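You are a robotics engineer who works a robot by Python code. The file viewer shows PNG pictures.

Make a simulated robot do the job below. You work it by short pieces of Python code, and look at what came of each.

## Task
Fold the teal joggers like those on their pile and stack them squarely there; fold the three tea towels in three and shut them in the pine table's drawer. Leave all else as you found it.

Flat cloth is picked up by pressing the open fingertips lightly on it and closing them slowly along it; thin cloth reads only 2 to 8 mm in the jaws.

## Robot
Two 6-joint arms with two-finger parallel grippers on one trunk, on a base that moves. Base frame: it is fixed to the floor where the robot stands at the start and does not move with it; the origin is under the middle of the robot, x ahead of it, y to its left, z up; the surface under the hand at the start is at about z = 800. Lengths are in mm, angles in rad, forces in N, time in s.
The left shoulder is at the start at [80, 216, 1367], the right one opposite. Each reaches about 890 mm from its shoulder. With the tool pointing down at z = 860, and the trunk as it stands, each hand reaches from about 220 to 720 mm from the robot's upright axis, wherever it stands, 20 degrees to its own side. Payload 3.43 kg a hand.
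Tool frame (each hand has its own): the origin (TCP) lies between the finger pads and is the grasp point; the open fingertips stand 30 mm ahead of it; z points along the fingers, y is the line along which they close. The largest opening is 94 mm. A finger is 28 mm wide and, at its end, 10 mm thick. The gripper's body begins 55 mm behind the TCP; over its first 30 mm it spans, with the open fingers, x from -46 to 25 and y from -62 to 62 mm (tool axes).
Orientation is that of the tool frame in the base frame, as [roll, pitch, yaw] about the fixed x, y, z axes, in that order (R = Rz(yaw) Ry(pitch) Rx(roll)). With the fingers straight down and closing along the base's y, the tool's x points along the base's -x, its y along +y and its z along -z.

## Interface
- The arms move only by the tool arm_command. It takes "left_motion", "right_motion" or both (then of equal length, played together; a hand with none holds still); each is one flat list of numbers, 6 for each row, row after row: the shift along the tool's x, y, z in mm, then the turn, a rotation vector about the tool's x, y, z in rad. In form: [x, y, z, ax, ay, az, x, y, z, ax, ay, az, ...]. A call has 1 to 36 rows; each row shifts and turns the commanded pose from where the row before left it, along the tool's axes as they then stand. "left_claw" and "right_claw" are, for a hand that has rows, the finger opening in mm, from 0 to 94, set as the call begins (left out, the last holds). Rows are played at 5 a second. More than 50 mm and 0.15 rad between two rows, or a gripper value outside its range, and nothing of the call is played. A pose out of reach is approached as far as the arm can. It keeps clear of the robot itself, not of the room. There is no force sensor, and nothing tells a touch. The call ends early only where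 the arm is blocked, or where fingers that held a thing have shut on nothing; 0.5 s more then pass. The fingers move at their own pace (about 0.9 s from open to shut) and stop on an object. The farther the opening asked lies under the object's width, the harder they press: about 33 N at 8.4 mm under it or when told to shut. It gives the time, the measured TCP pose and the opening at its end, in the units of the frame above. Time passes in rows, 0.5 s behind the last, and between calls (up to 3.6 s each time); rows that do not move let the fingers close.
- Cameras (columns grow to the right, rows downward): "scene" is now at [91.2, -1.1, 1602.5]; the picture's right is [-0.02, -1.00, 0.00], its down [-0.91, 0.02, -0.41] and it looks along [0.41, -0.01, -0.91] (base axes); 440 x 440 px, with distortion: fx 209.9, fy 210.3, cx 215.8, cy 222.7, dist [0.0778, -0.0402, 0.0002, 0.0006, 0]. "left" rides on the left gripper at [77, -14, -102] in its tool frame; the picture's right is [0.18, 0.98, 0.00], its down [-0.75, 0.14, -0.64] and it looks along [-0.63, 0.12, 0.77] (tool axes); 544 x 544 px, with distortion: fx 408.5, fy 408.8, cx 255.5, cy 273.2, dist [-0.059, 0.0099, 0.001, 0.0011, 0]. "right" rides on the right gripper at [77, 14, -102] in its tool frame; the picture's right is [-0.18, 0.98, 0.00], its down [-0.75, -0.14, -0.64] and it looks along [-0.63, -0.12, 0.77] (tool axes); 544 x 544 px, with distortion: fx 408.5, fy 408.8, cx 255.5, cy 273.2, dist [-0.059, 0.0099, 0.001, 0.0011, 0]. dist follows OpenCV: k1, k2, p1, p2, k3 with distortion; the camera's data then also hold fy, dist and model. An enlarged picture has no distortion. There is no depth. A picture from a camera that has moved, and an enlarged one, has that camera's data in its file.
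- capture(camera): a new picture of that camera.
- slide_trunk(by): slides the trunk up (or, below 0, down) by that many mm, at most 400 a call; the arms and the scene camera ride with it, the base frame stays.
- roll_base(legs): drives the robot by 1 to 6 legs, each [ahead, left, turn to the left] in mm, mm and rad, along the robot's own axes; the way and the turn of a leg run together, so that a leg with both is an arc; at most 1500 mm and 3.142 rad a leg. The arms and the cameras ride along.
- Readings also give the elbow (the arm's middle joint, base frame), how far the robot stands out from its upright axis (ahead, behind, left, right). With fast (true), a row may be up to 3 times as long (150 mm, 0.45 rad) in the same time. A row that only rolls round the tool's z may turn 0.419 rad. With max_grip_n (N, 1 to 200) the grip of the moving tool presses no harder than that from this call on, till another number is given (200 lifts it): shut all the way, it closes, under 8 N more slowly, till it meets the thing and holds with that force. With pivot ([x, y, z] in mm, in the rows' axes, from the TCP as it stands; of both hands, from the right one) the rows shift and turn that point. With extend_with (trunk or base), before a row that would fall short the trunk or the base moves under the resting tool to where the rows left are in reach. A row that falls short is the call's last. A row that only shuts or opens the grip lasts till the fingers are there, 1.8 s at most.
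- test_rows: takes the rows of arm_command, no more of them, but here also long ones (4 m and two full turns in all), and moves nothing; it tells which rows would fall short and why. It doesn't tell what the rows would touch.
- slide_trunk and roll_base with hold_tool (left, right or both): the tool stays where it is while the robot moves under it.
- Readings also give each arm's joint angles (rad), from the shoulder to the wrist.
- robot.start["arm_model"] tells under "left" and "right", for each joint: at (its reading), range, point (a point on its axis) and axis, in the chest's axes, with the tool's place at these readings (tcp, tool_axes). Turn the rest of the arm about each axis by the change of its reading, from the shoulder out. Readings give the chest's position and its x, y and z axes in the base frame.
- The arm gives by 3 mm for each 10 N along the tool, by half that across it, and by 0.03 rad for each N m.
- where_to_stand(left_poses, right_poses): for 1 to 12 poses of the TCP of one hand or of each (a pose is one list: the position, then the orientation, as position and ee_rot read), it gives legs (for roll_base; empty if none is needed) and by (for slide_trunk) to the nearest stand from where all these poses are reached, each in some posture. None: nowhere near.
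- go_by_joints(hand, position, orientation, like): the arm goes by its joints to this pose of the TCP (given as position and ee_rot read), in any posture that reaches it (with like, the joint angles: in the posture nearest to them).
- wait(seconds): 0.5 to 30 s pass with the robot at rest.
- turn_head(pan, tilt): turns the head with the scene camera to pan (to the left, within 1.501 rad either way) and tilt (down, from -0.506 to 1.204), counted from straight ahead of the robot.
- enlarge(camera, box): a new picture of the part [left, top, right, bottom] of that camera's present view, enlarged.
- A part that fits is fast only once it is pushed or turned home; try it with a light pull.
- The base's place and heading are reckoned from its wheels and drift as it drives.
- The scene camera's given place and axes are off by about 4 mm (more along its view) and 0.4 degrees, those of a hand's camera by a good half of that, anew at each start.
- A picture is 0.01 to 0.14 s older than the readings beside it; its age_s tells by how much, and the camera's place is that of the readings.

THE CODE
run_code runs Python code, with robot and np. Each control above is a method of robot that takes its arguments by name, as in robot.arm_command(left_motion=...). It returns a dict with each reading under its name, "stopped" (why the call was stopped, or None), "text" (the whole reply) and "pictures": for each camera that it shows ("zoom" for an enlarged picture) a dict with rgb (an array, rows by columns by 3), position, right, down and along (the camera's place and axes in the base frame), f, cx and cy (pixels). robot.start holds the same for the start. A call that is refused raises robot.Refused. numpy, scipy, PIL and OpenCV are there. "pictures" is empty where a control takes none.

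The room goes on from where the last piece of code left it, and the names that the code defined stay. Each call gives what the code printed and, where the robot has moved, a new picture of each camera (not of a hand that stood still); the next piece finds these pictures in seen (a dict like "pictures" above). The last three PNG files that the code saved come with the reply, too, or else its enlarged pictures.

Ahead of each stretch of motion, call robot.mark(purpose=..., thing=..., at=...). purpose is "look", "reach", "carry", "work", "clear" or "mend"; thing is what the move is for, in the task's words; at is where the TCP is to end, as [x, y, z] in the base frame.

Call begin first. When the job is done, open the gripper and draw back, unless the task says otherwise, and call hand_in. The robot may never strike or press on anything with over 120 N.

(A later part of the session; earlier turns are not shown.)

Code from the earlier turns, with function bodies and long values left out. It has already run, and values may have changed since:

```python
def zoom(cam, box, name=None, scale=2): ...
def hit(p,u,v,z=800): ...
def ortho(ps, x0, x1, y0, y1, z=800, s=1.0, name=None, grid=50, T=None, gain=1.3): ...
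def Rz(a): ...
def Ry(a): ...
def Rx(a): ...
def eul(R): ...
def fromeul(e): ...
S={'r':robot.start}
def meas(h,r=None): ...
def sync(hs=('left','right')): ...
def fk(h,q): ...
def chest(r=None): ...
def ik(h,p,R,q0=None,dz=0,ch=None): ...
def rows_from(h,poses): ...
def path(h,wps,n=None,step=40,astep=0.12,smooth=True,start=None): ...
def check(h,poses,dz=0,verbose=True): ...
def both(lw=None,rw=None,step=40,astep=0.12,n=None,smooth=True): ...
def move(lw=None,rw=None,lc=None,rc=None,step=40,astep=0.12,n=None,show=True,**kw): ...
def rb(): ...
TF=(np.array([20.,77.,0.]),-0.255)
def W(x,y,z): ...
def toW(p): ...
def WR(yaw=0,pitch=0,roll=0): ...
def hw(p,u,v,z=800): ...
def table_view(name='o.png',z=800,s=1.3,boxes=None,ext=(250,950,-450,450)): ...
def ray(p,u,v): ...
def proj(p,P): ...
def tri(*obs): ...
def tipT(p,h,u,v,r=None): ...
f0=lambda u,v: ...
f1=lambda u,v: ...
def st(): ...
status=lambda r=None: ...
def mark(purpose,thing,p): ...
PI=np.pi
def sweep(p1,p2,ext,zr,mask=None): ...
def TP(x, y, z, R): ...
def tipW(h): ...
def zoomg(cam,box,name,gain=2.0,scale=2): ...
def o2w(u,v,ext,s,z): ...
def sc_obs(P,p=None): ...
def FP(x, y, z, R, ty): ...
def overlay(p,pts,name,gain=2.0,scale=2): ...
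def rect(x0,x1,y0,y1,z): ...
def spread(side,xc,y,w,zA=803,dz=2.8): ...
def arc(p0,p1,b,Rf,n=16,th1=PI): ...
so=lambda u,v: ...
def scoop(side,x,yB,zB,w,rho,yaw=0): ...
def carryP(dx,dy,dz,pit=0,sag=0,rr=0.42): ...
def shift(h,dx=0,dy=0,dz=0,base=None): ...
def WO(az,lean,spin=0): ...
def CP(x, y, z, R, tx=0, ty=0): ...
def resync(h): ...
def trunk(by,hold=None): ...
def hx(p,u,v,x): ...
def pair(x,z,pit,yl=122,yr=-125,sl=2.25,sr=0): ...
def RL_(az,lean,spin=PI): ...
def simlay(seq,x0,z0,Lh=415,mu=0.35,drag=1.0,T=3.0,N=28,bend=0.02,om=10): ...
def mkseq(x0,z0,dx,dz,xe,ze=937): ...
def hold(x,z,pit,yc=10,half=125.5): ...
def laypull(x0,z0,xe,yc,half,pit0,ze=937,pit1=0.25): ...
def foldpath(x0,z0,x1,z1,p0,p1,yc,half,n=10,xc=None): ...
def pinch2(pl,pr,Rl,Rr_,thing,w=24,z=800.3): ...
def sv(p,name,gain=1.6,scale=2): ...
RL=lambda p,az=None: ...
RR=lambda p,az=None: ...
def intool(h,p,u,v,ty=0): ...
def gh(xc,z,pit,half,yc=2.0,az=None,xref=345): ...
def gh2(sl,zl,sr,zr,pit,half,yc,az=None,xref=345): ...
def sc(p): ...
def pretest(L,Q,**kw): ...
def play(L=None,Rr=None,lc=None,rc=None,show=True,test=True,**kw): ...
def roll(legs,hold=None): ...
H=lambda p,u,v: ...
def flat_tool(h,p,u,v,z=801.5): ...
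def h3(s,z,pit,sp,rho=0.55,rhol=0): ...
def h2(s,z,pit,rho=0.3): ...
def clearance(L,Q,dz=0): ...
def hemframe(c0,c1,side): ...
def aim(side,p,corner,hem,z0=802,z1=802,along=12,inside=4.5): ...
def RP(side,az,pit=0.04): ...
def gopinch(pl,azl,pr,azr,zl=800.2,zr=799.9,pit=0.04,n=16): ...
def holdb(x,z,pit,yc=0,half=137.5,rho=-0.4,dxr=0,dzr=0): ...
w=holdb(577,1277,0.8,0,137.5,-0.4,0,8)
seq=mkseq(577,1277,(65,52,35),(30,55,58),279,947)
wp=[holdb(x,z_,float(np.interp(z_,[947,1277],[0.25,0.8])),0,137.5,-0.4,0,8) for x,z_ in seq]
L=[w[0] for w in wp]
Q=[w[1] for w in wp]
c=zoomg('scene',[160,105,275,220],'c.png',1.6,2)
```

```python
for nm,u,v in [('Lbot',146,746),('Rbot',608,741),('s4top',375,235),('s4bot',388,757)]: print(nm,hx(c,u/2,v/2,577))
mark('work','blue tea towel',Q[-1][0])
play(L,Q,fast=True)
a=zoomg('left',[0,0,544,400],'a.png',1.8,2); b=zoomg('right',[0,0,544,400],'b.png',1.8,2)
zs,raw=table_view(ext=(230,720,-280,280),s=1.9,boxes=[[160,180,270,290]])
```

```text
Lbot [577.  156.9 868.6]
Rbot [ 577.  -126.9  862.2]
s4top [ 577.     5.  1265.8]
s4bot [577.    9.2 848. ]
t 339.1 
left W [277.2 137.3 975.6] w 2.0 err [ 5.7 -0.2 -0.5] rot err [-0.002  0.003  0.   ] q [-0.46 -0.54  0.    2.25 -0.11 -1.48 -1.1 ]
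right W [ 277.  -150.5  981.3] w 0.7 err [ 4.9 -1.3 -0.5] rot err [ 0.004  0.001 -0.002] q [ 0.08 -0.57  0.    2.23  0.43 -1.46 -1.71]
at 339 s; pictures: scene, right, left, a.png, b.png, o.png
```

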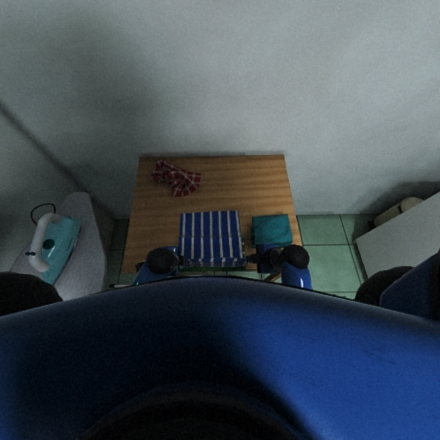

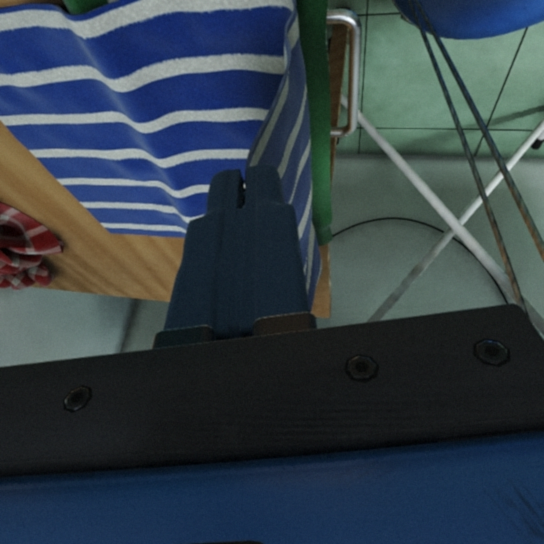

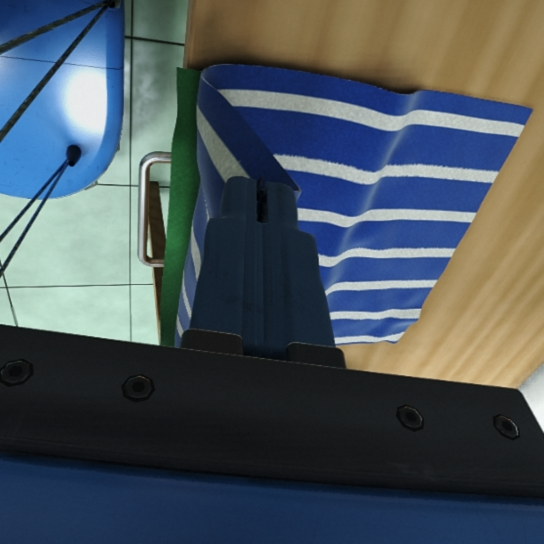

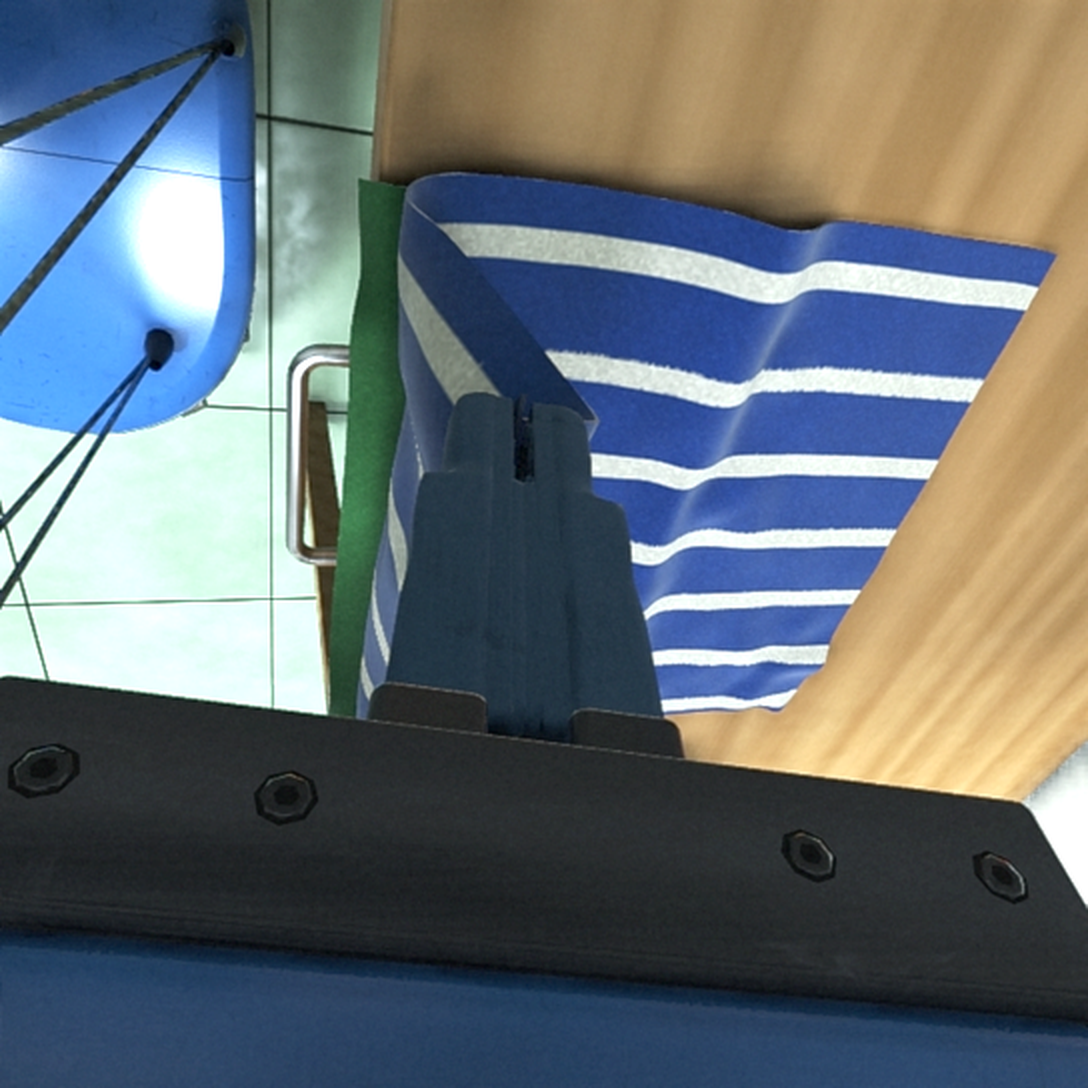

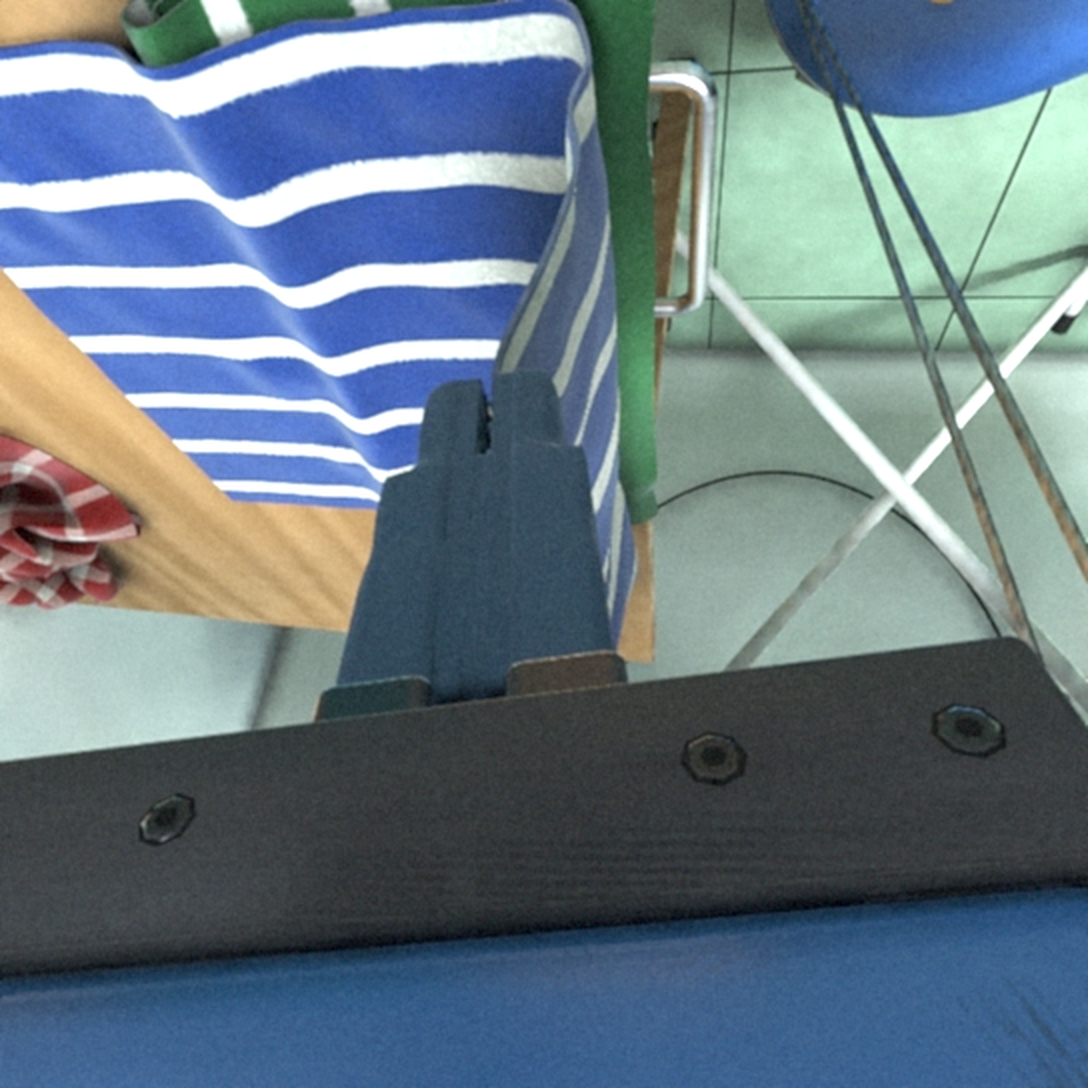

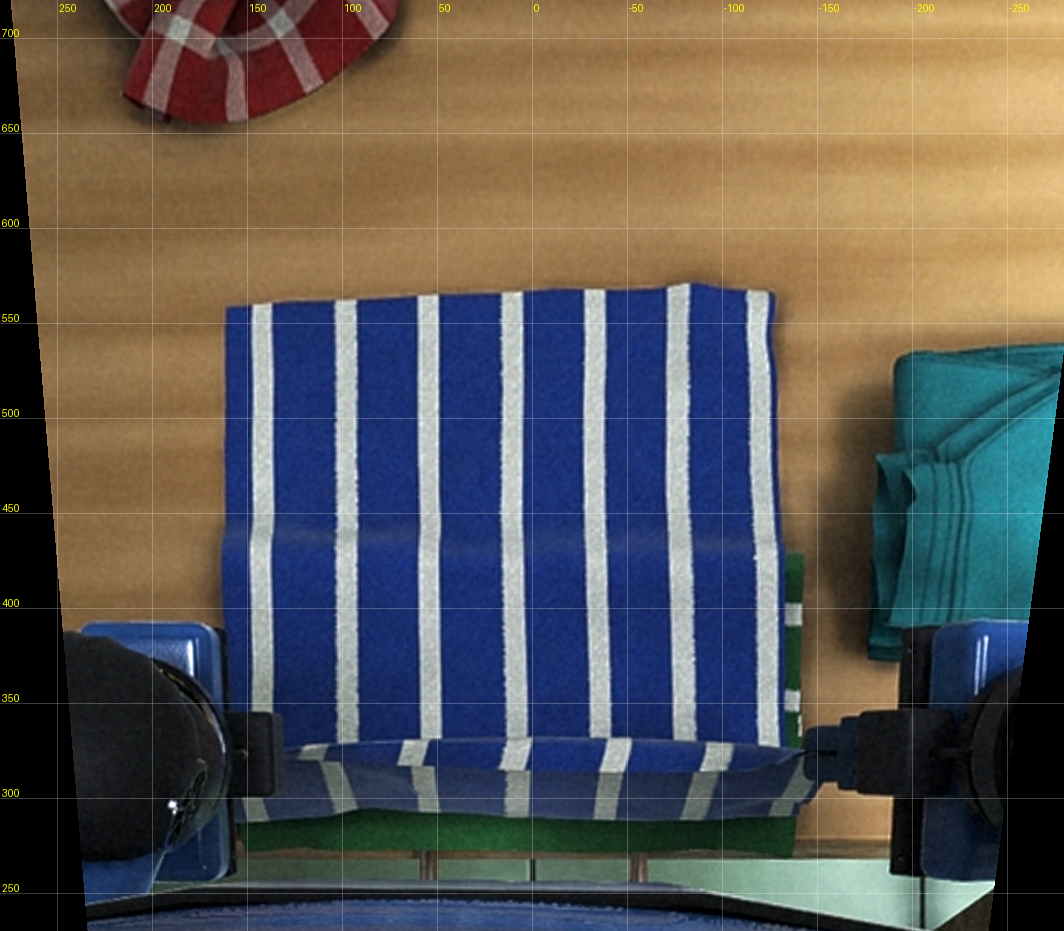

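```python
print(tipW('left'),tipW('right'),S['r']['robot x, y, heading'])
wp=[]
for th,pit,rho in [(92,0.15,-0.4),(72,-0.02,-0.35),(52,-0.2,-0.25),(34,-0.36,-0.12),(18,-0.48,-0.03),(6,-0.52,0.0)]:
    t=np.radians(th); rl,rr=118,128
    wp.append((TP(266+rl*np.cos(t),139,809+rl*np.sin(t),WR(-PI/2,pit)),TP(271+rr*np.cos(t),-135,809+rr*np.sin(t),WR(PI/2,pit)@Ry(rho))))
wp=[((p[0]+Rz(TF[1])@np.array([0,4*i/5,0]),p[1]),(q[0]+Rz(TF[1])@np.array([0,4*i/5,0]),q[1])) for i,(p,q) in enumerate(wp)]
mark('work','blue tea towel',wp[-1][1][0])
move([w[0] for w in wp],[w[1] for w in wp],step=24,astep=0.12)
a=zoomg('left',[60,0,480,400],'a.png',1.8,2); b=zoomg('right',[60,0,480,400],'b.png',1.8,2)
c=zoomg('scene',[170,200,260,285],'c.png',1.6,2)
```

```text
[284.6 137.2 946.5] [ 283.8 -138.7  954.6] [13.8, 75.7, -0.263]
t 342.4 
left W [402.6 142.4 846.3] w 2.0 err [ 4.3 -0.6 -1.1] rot err [0.004 0.007 0.003] q [-0.16  0.31  0.    0.92  0.09 -1.75 -1.41]
right W [ 417.8 -131.8  847.3] w 0.7 err [ 4.6 -0.8 -1.1] rot err [ 0.003  0.005 -0.001] q [-0.2   0.39  0.    0.8   0.1  -1.71 -1.39]
at 343 s; pictures: scene, right, left, a.png, b.png, c.png
```

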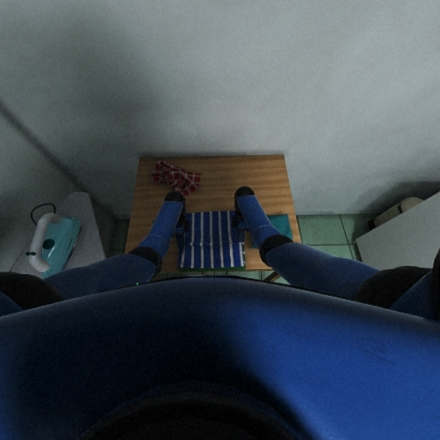

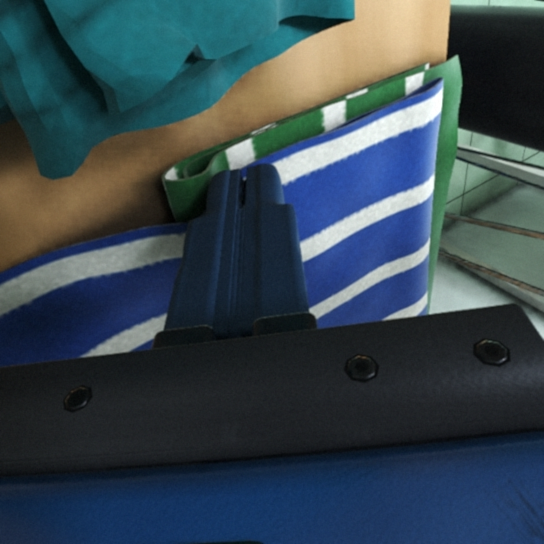

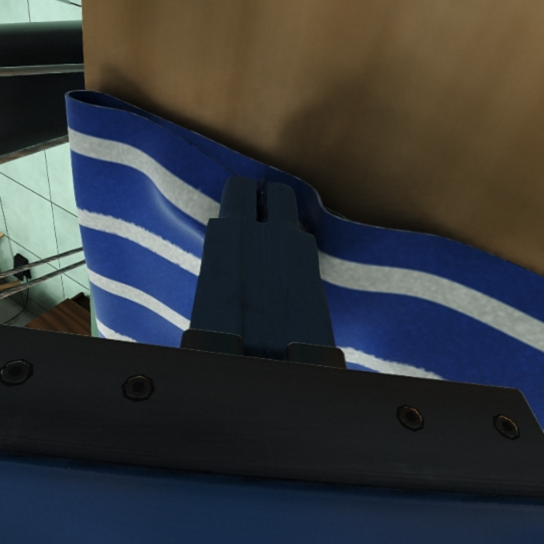

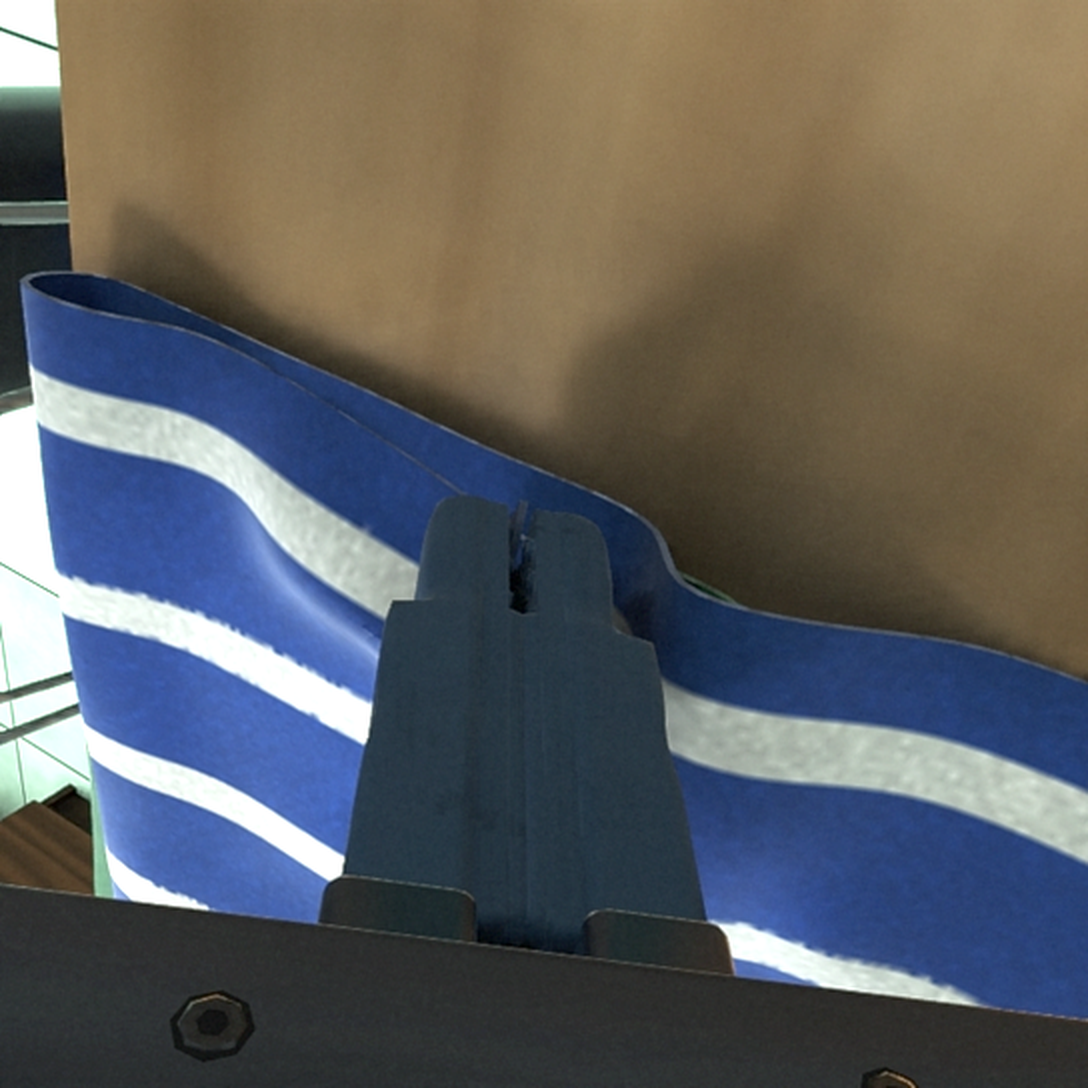

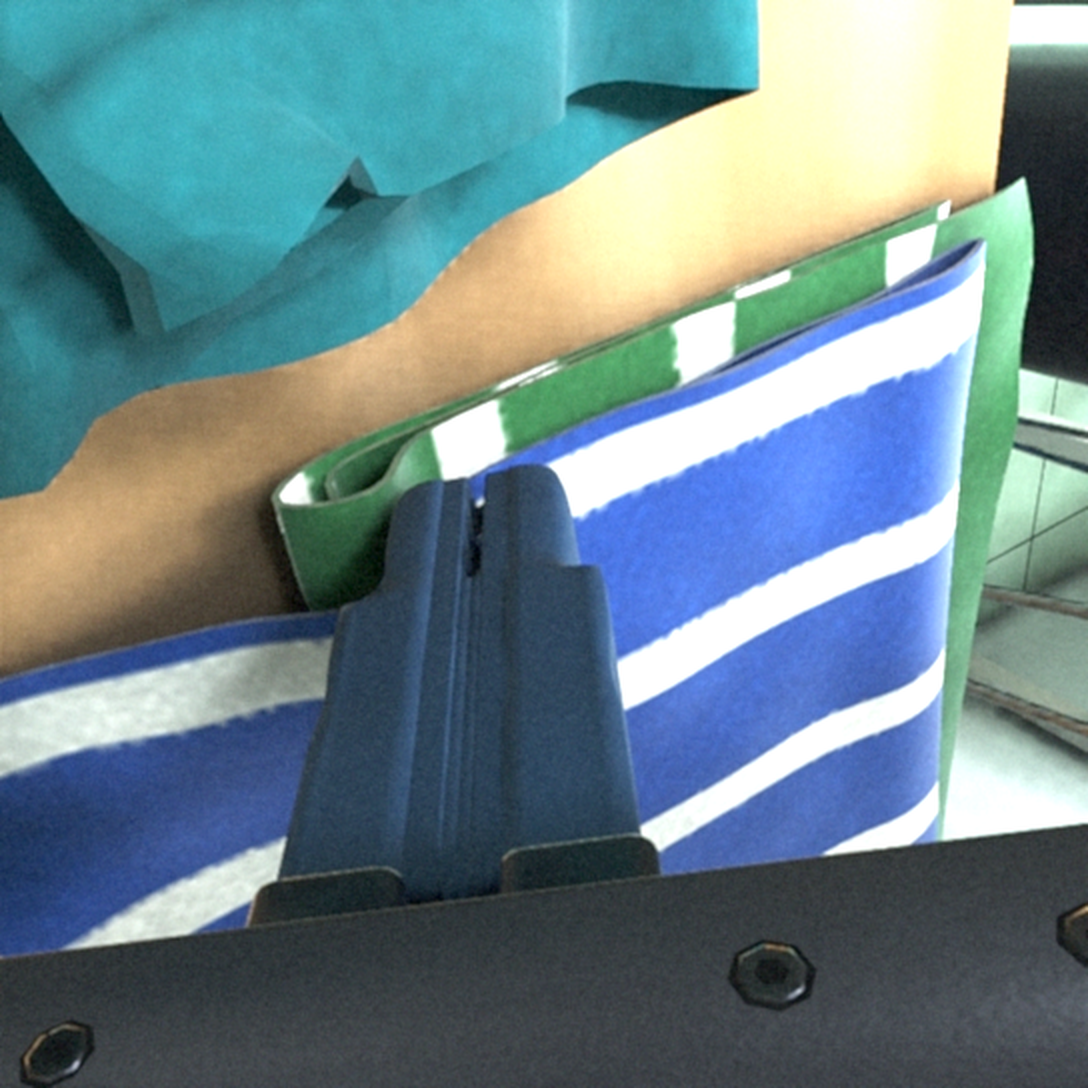

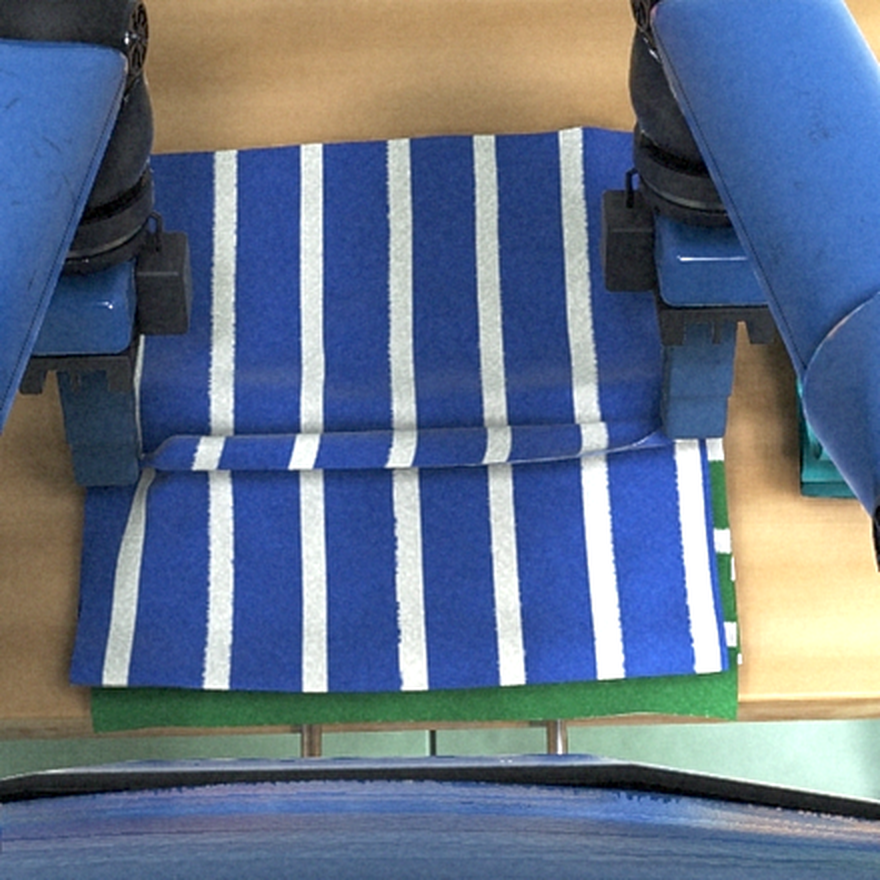

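```python
print(tipW('left'),tipW('right'),[hw(c,u/2,v/2,z_) for u,v,z_ in ((400,691,812),(400,429,824),(400,467,824),(400,138,802),(75,683,810),(725,671,810))])
for h in ('left','right'): resync(h)
wl=TP(416,144.5,829,WR(-PI/2,-0.6)); wr=TP(429,-130.5,829,WR(PI/2,-0.55))
move([wl],[wr],step=9)
a=zoomg('left',[60,0,480,400],'a.png',1.8,1); b=zoomg('right',[60,0,480,400],'b.png',1.8,1)
c=zoomg('scene',[170,200,260,285],'c.png',1.6,2)
```

```text
[387.5 142.4 820.4] [ 402.8 -131.7  821.3] [array([282.4,  13.4, 812. ]), array([401.7,  11.2, 824. ]), array([383.2,  11.5, 824. ]), array([565. ,   9.1, 802. ]), array([290.1, 159.2, 810. ]), array([ 288.2, -132.9,  810. ])]
t 344.1 
left W [433.1 143.5 854.6] w 2.0 err [ 0.2 -1.   0.8] rot err [-0.006 -0.003  0.   ] q [-0.14  0.5   0.    0.62  0.09 -1.7  -1.44]
right W [ 444.1 -131.6  854.9] w 0.7 err [-0.6 -1.1  0.3] rot err [ 0.     0.002 -0.001] q [-0.19  0.54  0.    0.57  0.09 -1.65 -1.41]
at 344 s; pictures: scene, right, left, a.png, b.png, c.png
```

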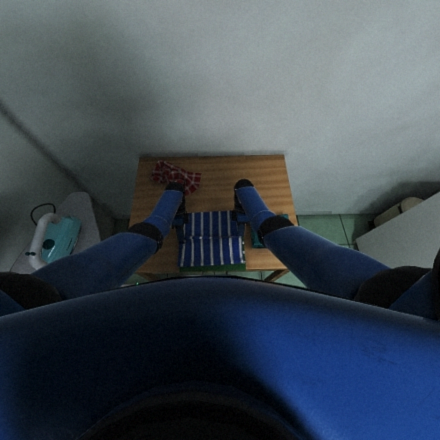

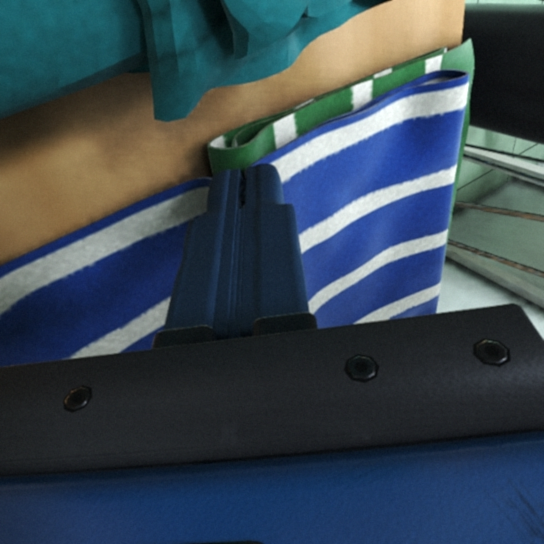

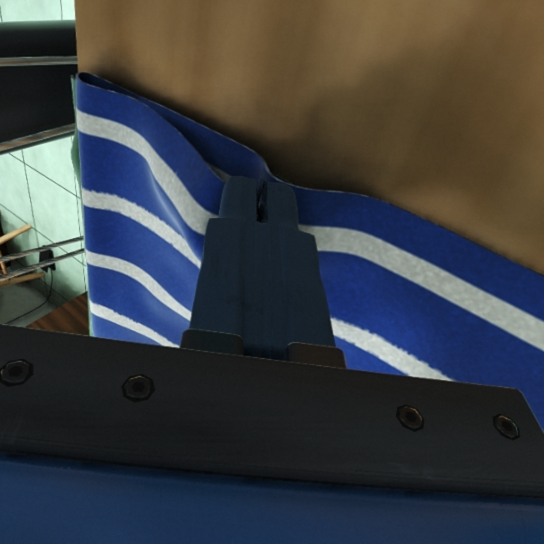

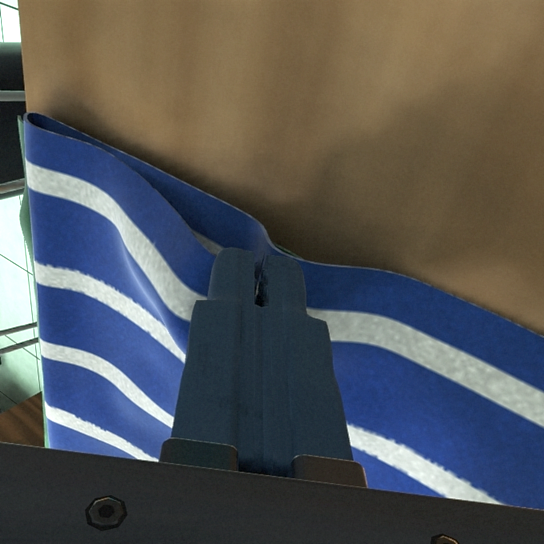

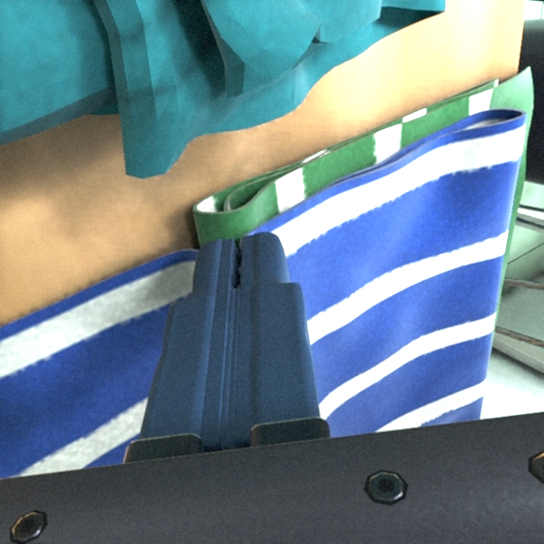

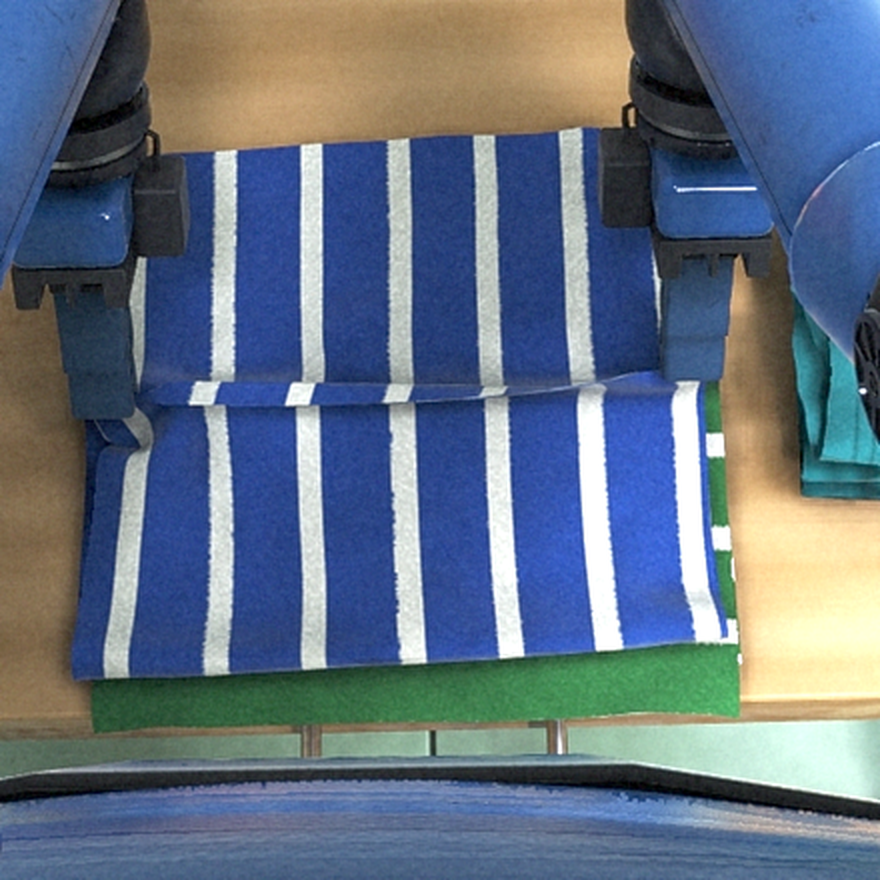

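```python
def fb(xl,zl,pit,yl=141,yr=-128,dx=8,dz=8,rho=0): return TP(xl,yl,zl,WR(-PI/2,pit)),TP(xl+dx,yr,zl+dz,WR(PI/2,pit)@Ry(rho))
wp=[fb(395,880,-0.38,143,-130,10,4),fb(345,925,-0.15,142,-129,6,7),fb(290,940,0.05,141,-128,2,9),fb(258,927,0.12,141,-128,0,10)]
L,Q=both([w[0] for w in wp],[w[1] for w in wp],26,0.12); print(check('left',L)[0],check('right',Q)[0],pretest(L,Q))
mark('mend','blue tea towel',wp[-1][1][0])
play(L,Q)
a=zoomg('left',[60,0,480,400],'a.png',1.8,2); b=zoomg('right',[60,0,480,400],'b.png',1.8,2)
c=zoomg('scene',[170,200,260,285],'c.png',1.6,2)
```

```text
1.3197319826092143e-11 1.0241275845058092e-11 every row is in reach
t 347.0 
left W [254.7 141.  957.7] w 2.0 err [ 0.3 -0.   0.9] rot err [-0.    -0.001  0.   ] q [-0.44 -0.53  0.    2.2  -0.05 -1.56 -1.13]
right W [ 254.4 -129.9  968.2] w 0.7 err [-0.  -1.9  1.4] rot err [ 0.002  0.001 -0.001] q [-0.52 -0.5   0.    2.22 -0.06 -1.61 -1.06]
at 348 s; pictures: scene, right, left, a.png, b.png, c.png
```

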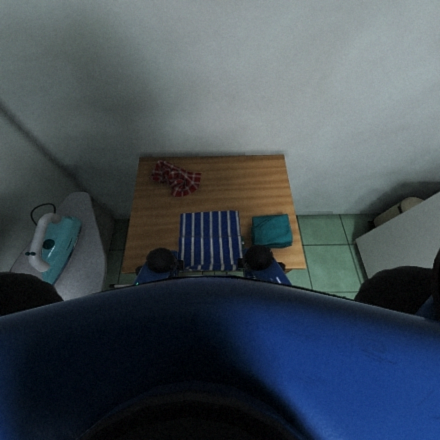

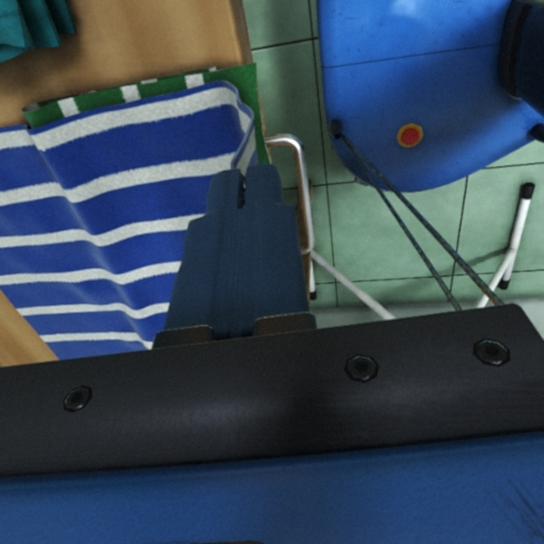

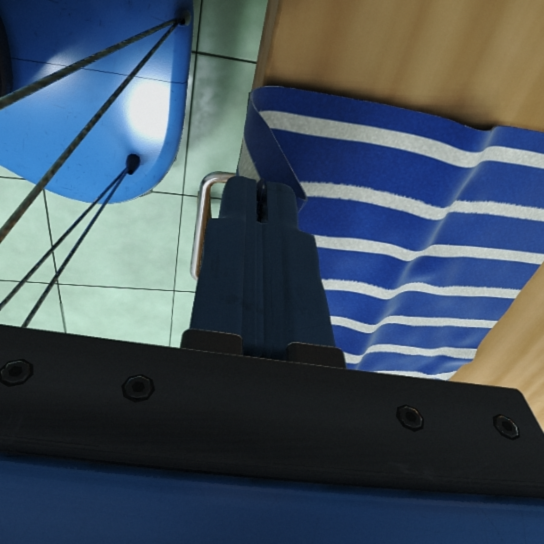

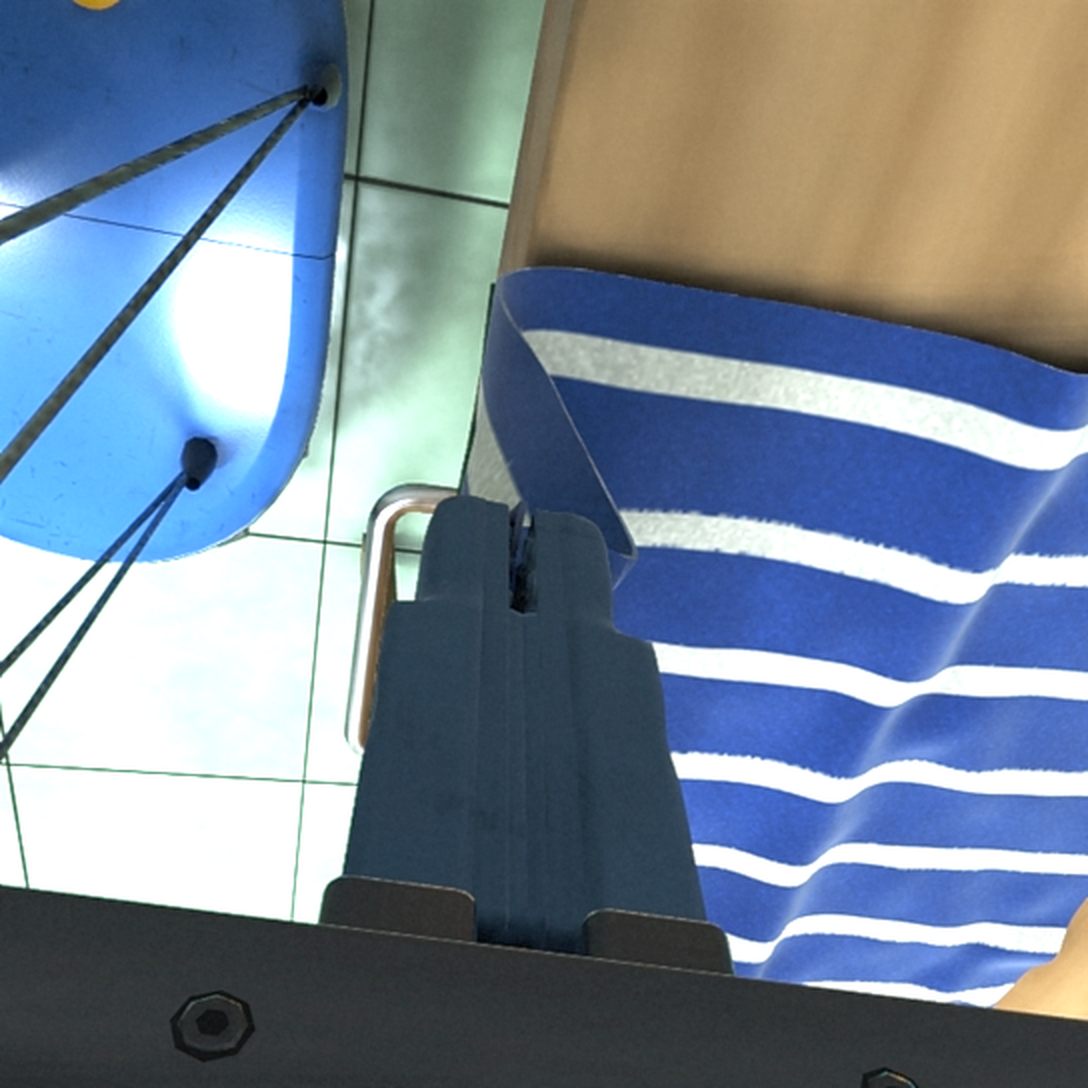

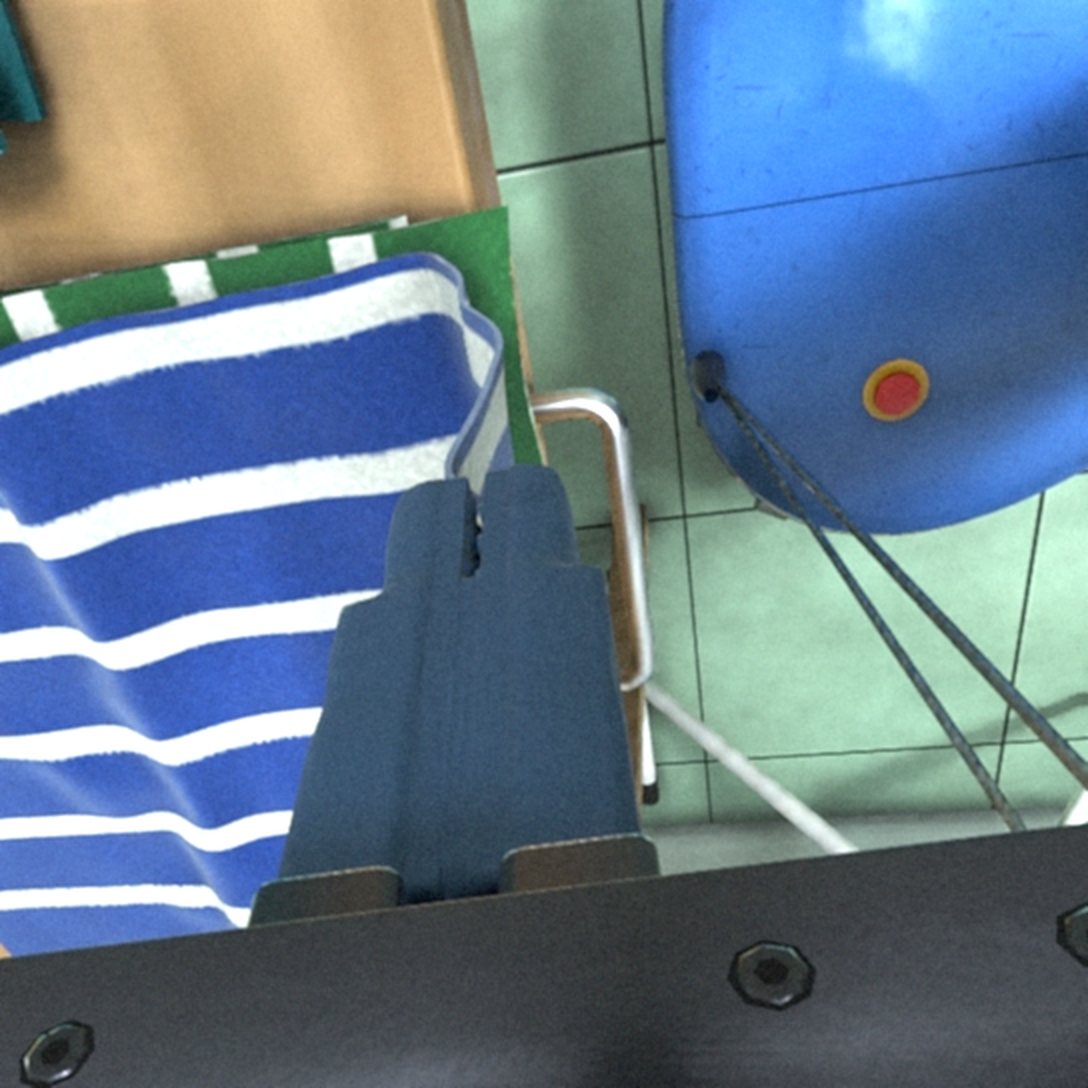

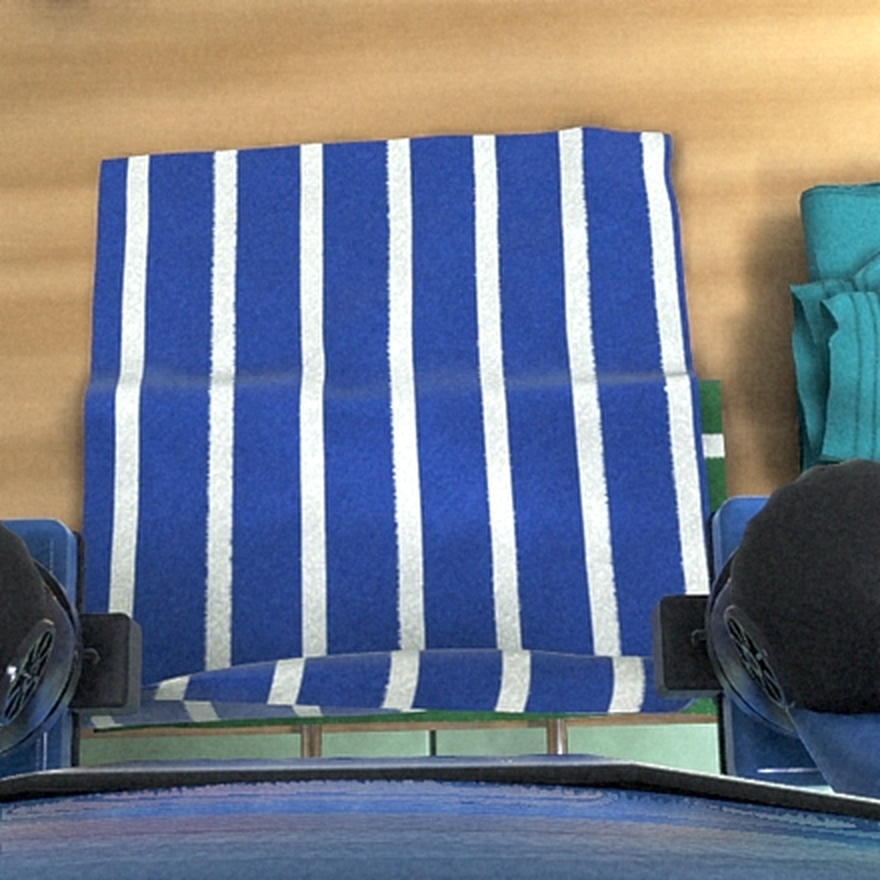

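```python
def fb(xl,zl,pit,yl=144,yr=-130,dx=8,dz=8,rho=0,rhol=0.35): return TP(xl,yl,zl,WR(-PI/2,pit)@Ry(rhol)),TP(xl+dx,yr,zl+dz,WR(PI/2,pit)@Ry(rho))
wp=[fb(285,930,-0.05,143,-130,2,9,0,0.25),fb(330,914,-0.25,144,-131,5,8),fb(362,886,-0.42,144.5,-131,7,6)]
L,Q=both([w[0] for w in wp],[w[1] for w in wp],22,0.12); print(check('left',L)[0],check('right',Q)[0],pretest(L,Q),clearance(L,Q))
play(L,Q)
a=zoomg('left',[60,0,480,400],'a.png',1.8,2); b=zoomg('right',[60,0,480,400],'b.png',1.8,2)
c=zoomg('scene',[170,200,260,285],'c.png',1.6,2)
```

```text
unreachable left 5 [379. 122. 942.] 4.9 [-0.45 -0.05  0.    1.72 -0.23 -2.01 -1.22]
  unreachable left 6 [393. 118. 930.] 5.2 [-0.42  0.01  0.    1.6  -0.22 -2.01 -1.26]
  unreachable left 7 [405. 115. 921.] 3.9 [-0.39  0.08  0.    1.48 -0.21 -2.01 -1.28]
5.1637337252458035 4.940643722313657e-13 left hand would fall short: row 6 (row 6: joint 5 at its end (1 is at the shoulder); short by 8.0 mm and 0.035 rad; another posture of the arm reaches the last pose; with extend_with the robot looks for a place from which the rows are in reach) [256. 241. 224. 212. 204. 197. 197. 196. 195.]
left hand would fall short: row 6 (row 6: joint 5 at its end (1 is at the shoulder); short by 8.0 mm and 0.035 rad; another posture of the arm reaches the last pose; with extend_with the robot looks for a place from which the rows are in reach)
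Traceback (most recent call last):
  File "code160", line 4, in <module>
    play(L,Q)
    ~~~~^^^^^
  File "code112", line 13, in play
    if 'short by' in t: print(t); raise RuntimeError('pretest')
                                  ^^^^^^^^^^^^^^^^^^^^^^^^^^^^^
RuntimeError: pretest
at 348 s; pictures: scene
```

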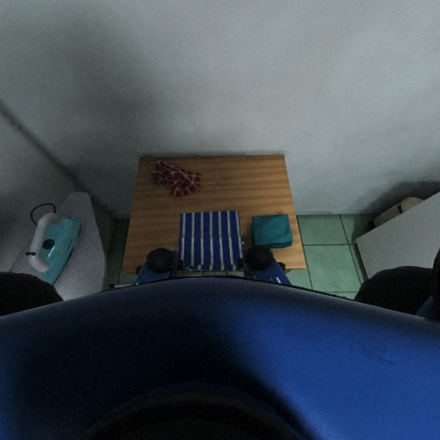

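```python
wp=[fb(285,930,-0.02,143,-130,2,9,0,0.25),fb(330,914,-0.17,144,-131,5,8),fb(362,886,-0.34,144.5,-131,7,6)]
L,Q=both([w[0] for w in wp],[w[1] for w in wp],22,0.12); print(check('left',L)[0],check('right',Q)[0])
play(L,Q)
a=zoomg('left',[60,0,480,400],'a.png',1.8,2); b=zoomg('right',[60,0,480,400],'b.png',1.8,2)
c=zoomg('scene',[170,200,260,285],'c.png',1.6,2)
```

```text
5.3294698515875566e-11 4.741413354144504e-13
t 350.0 
left W [372.1 133.4 913.8] w 2.0 err [ 0.7 -0.8  1.2] rot err [ 0.001 -0.001 -0.001] q [-0.39  0.1   0.    1.45 -0.22 -1.98 -1.28]
right W [ 378.9 -132.2  920.7] w 0.7 err [-0.1 -1.2  0.4] rot err [ 0.001  0.003 -0.001] q [-0.23  0.08  0.    1.53  0.08 -1.94 -1.33]
at 350 s; pictures: scene, right, left, a.png, b.png, c.png
```

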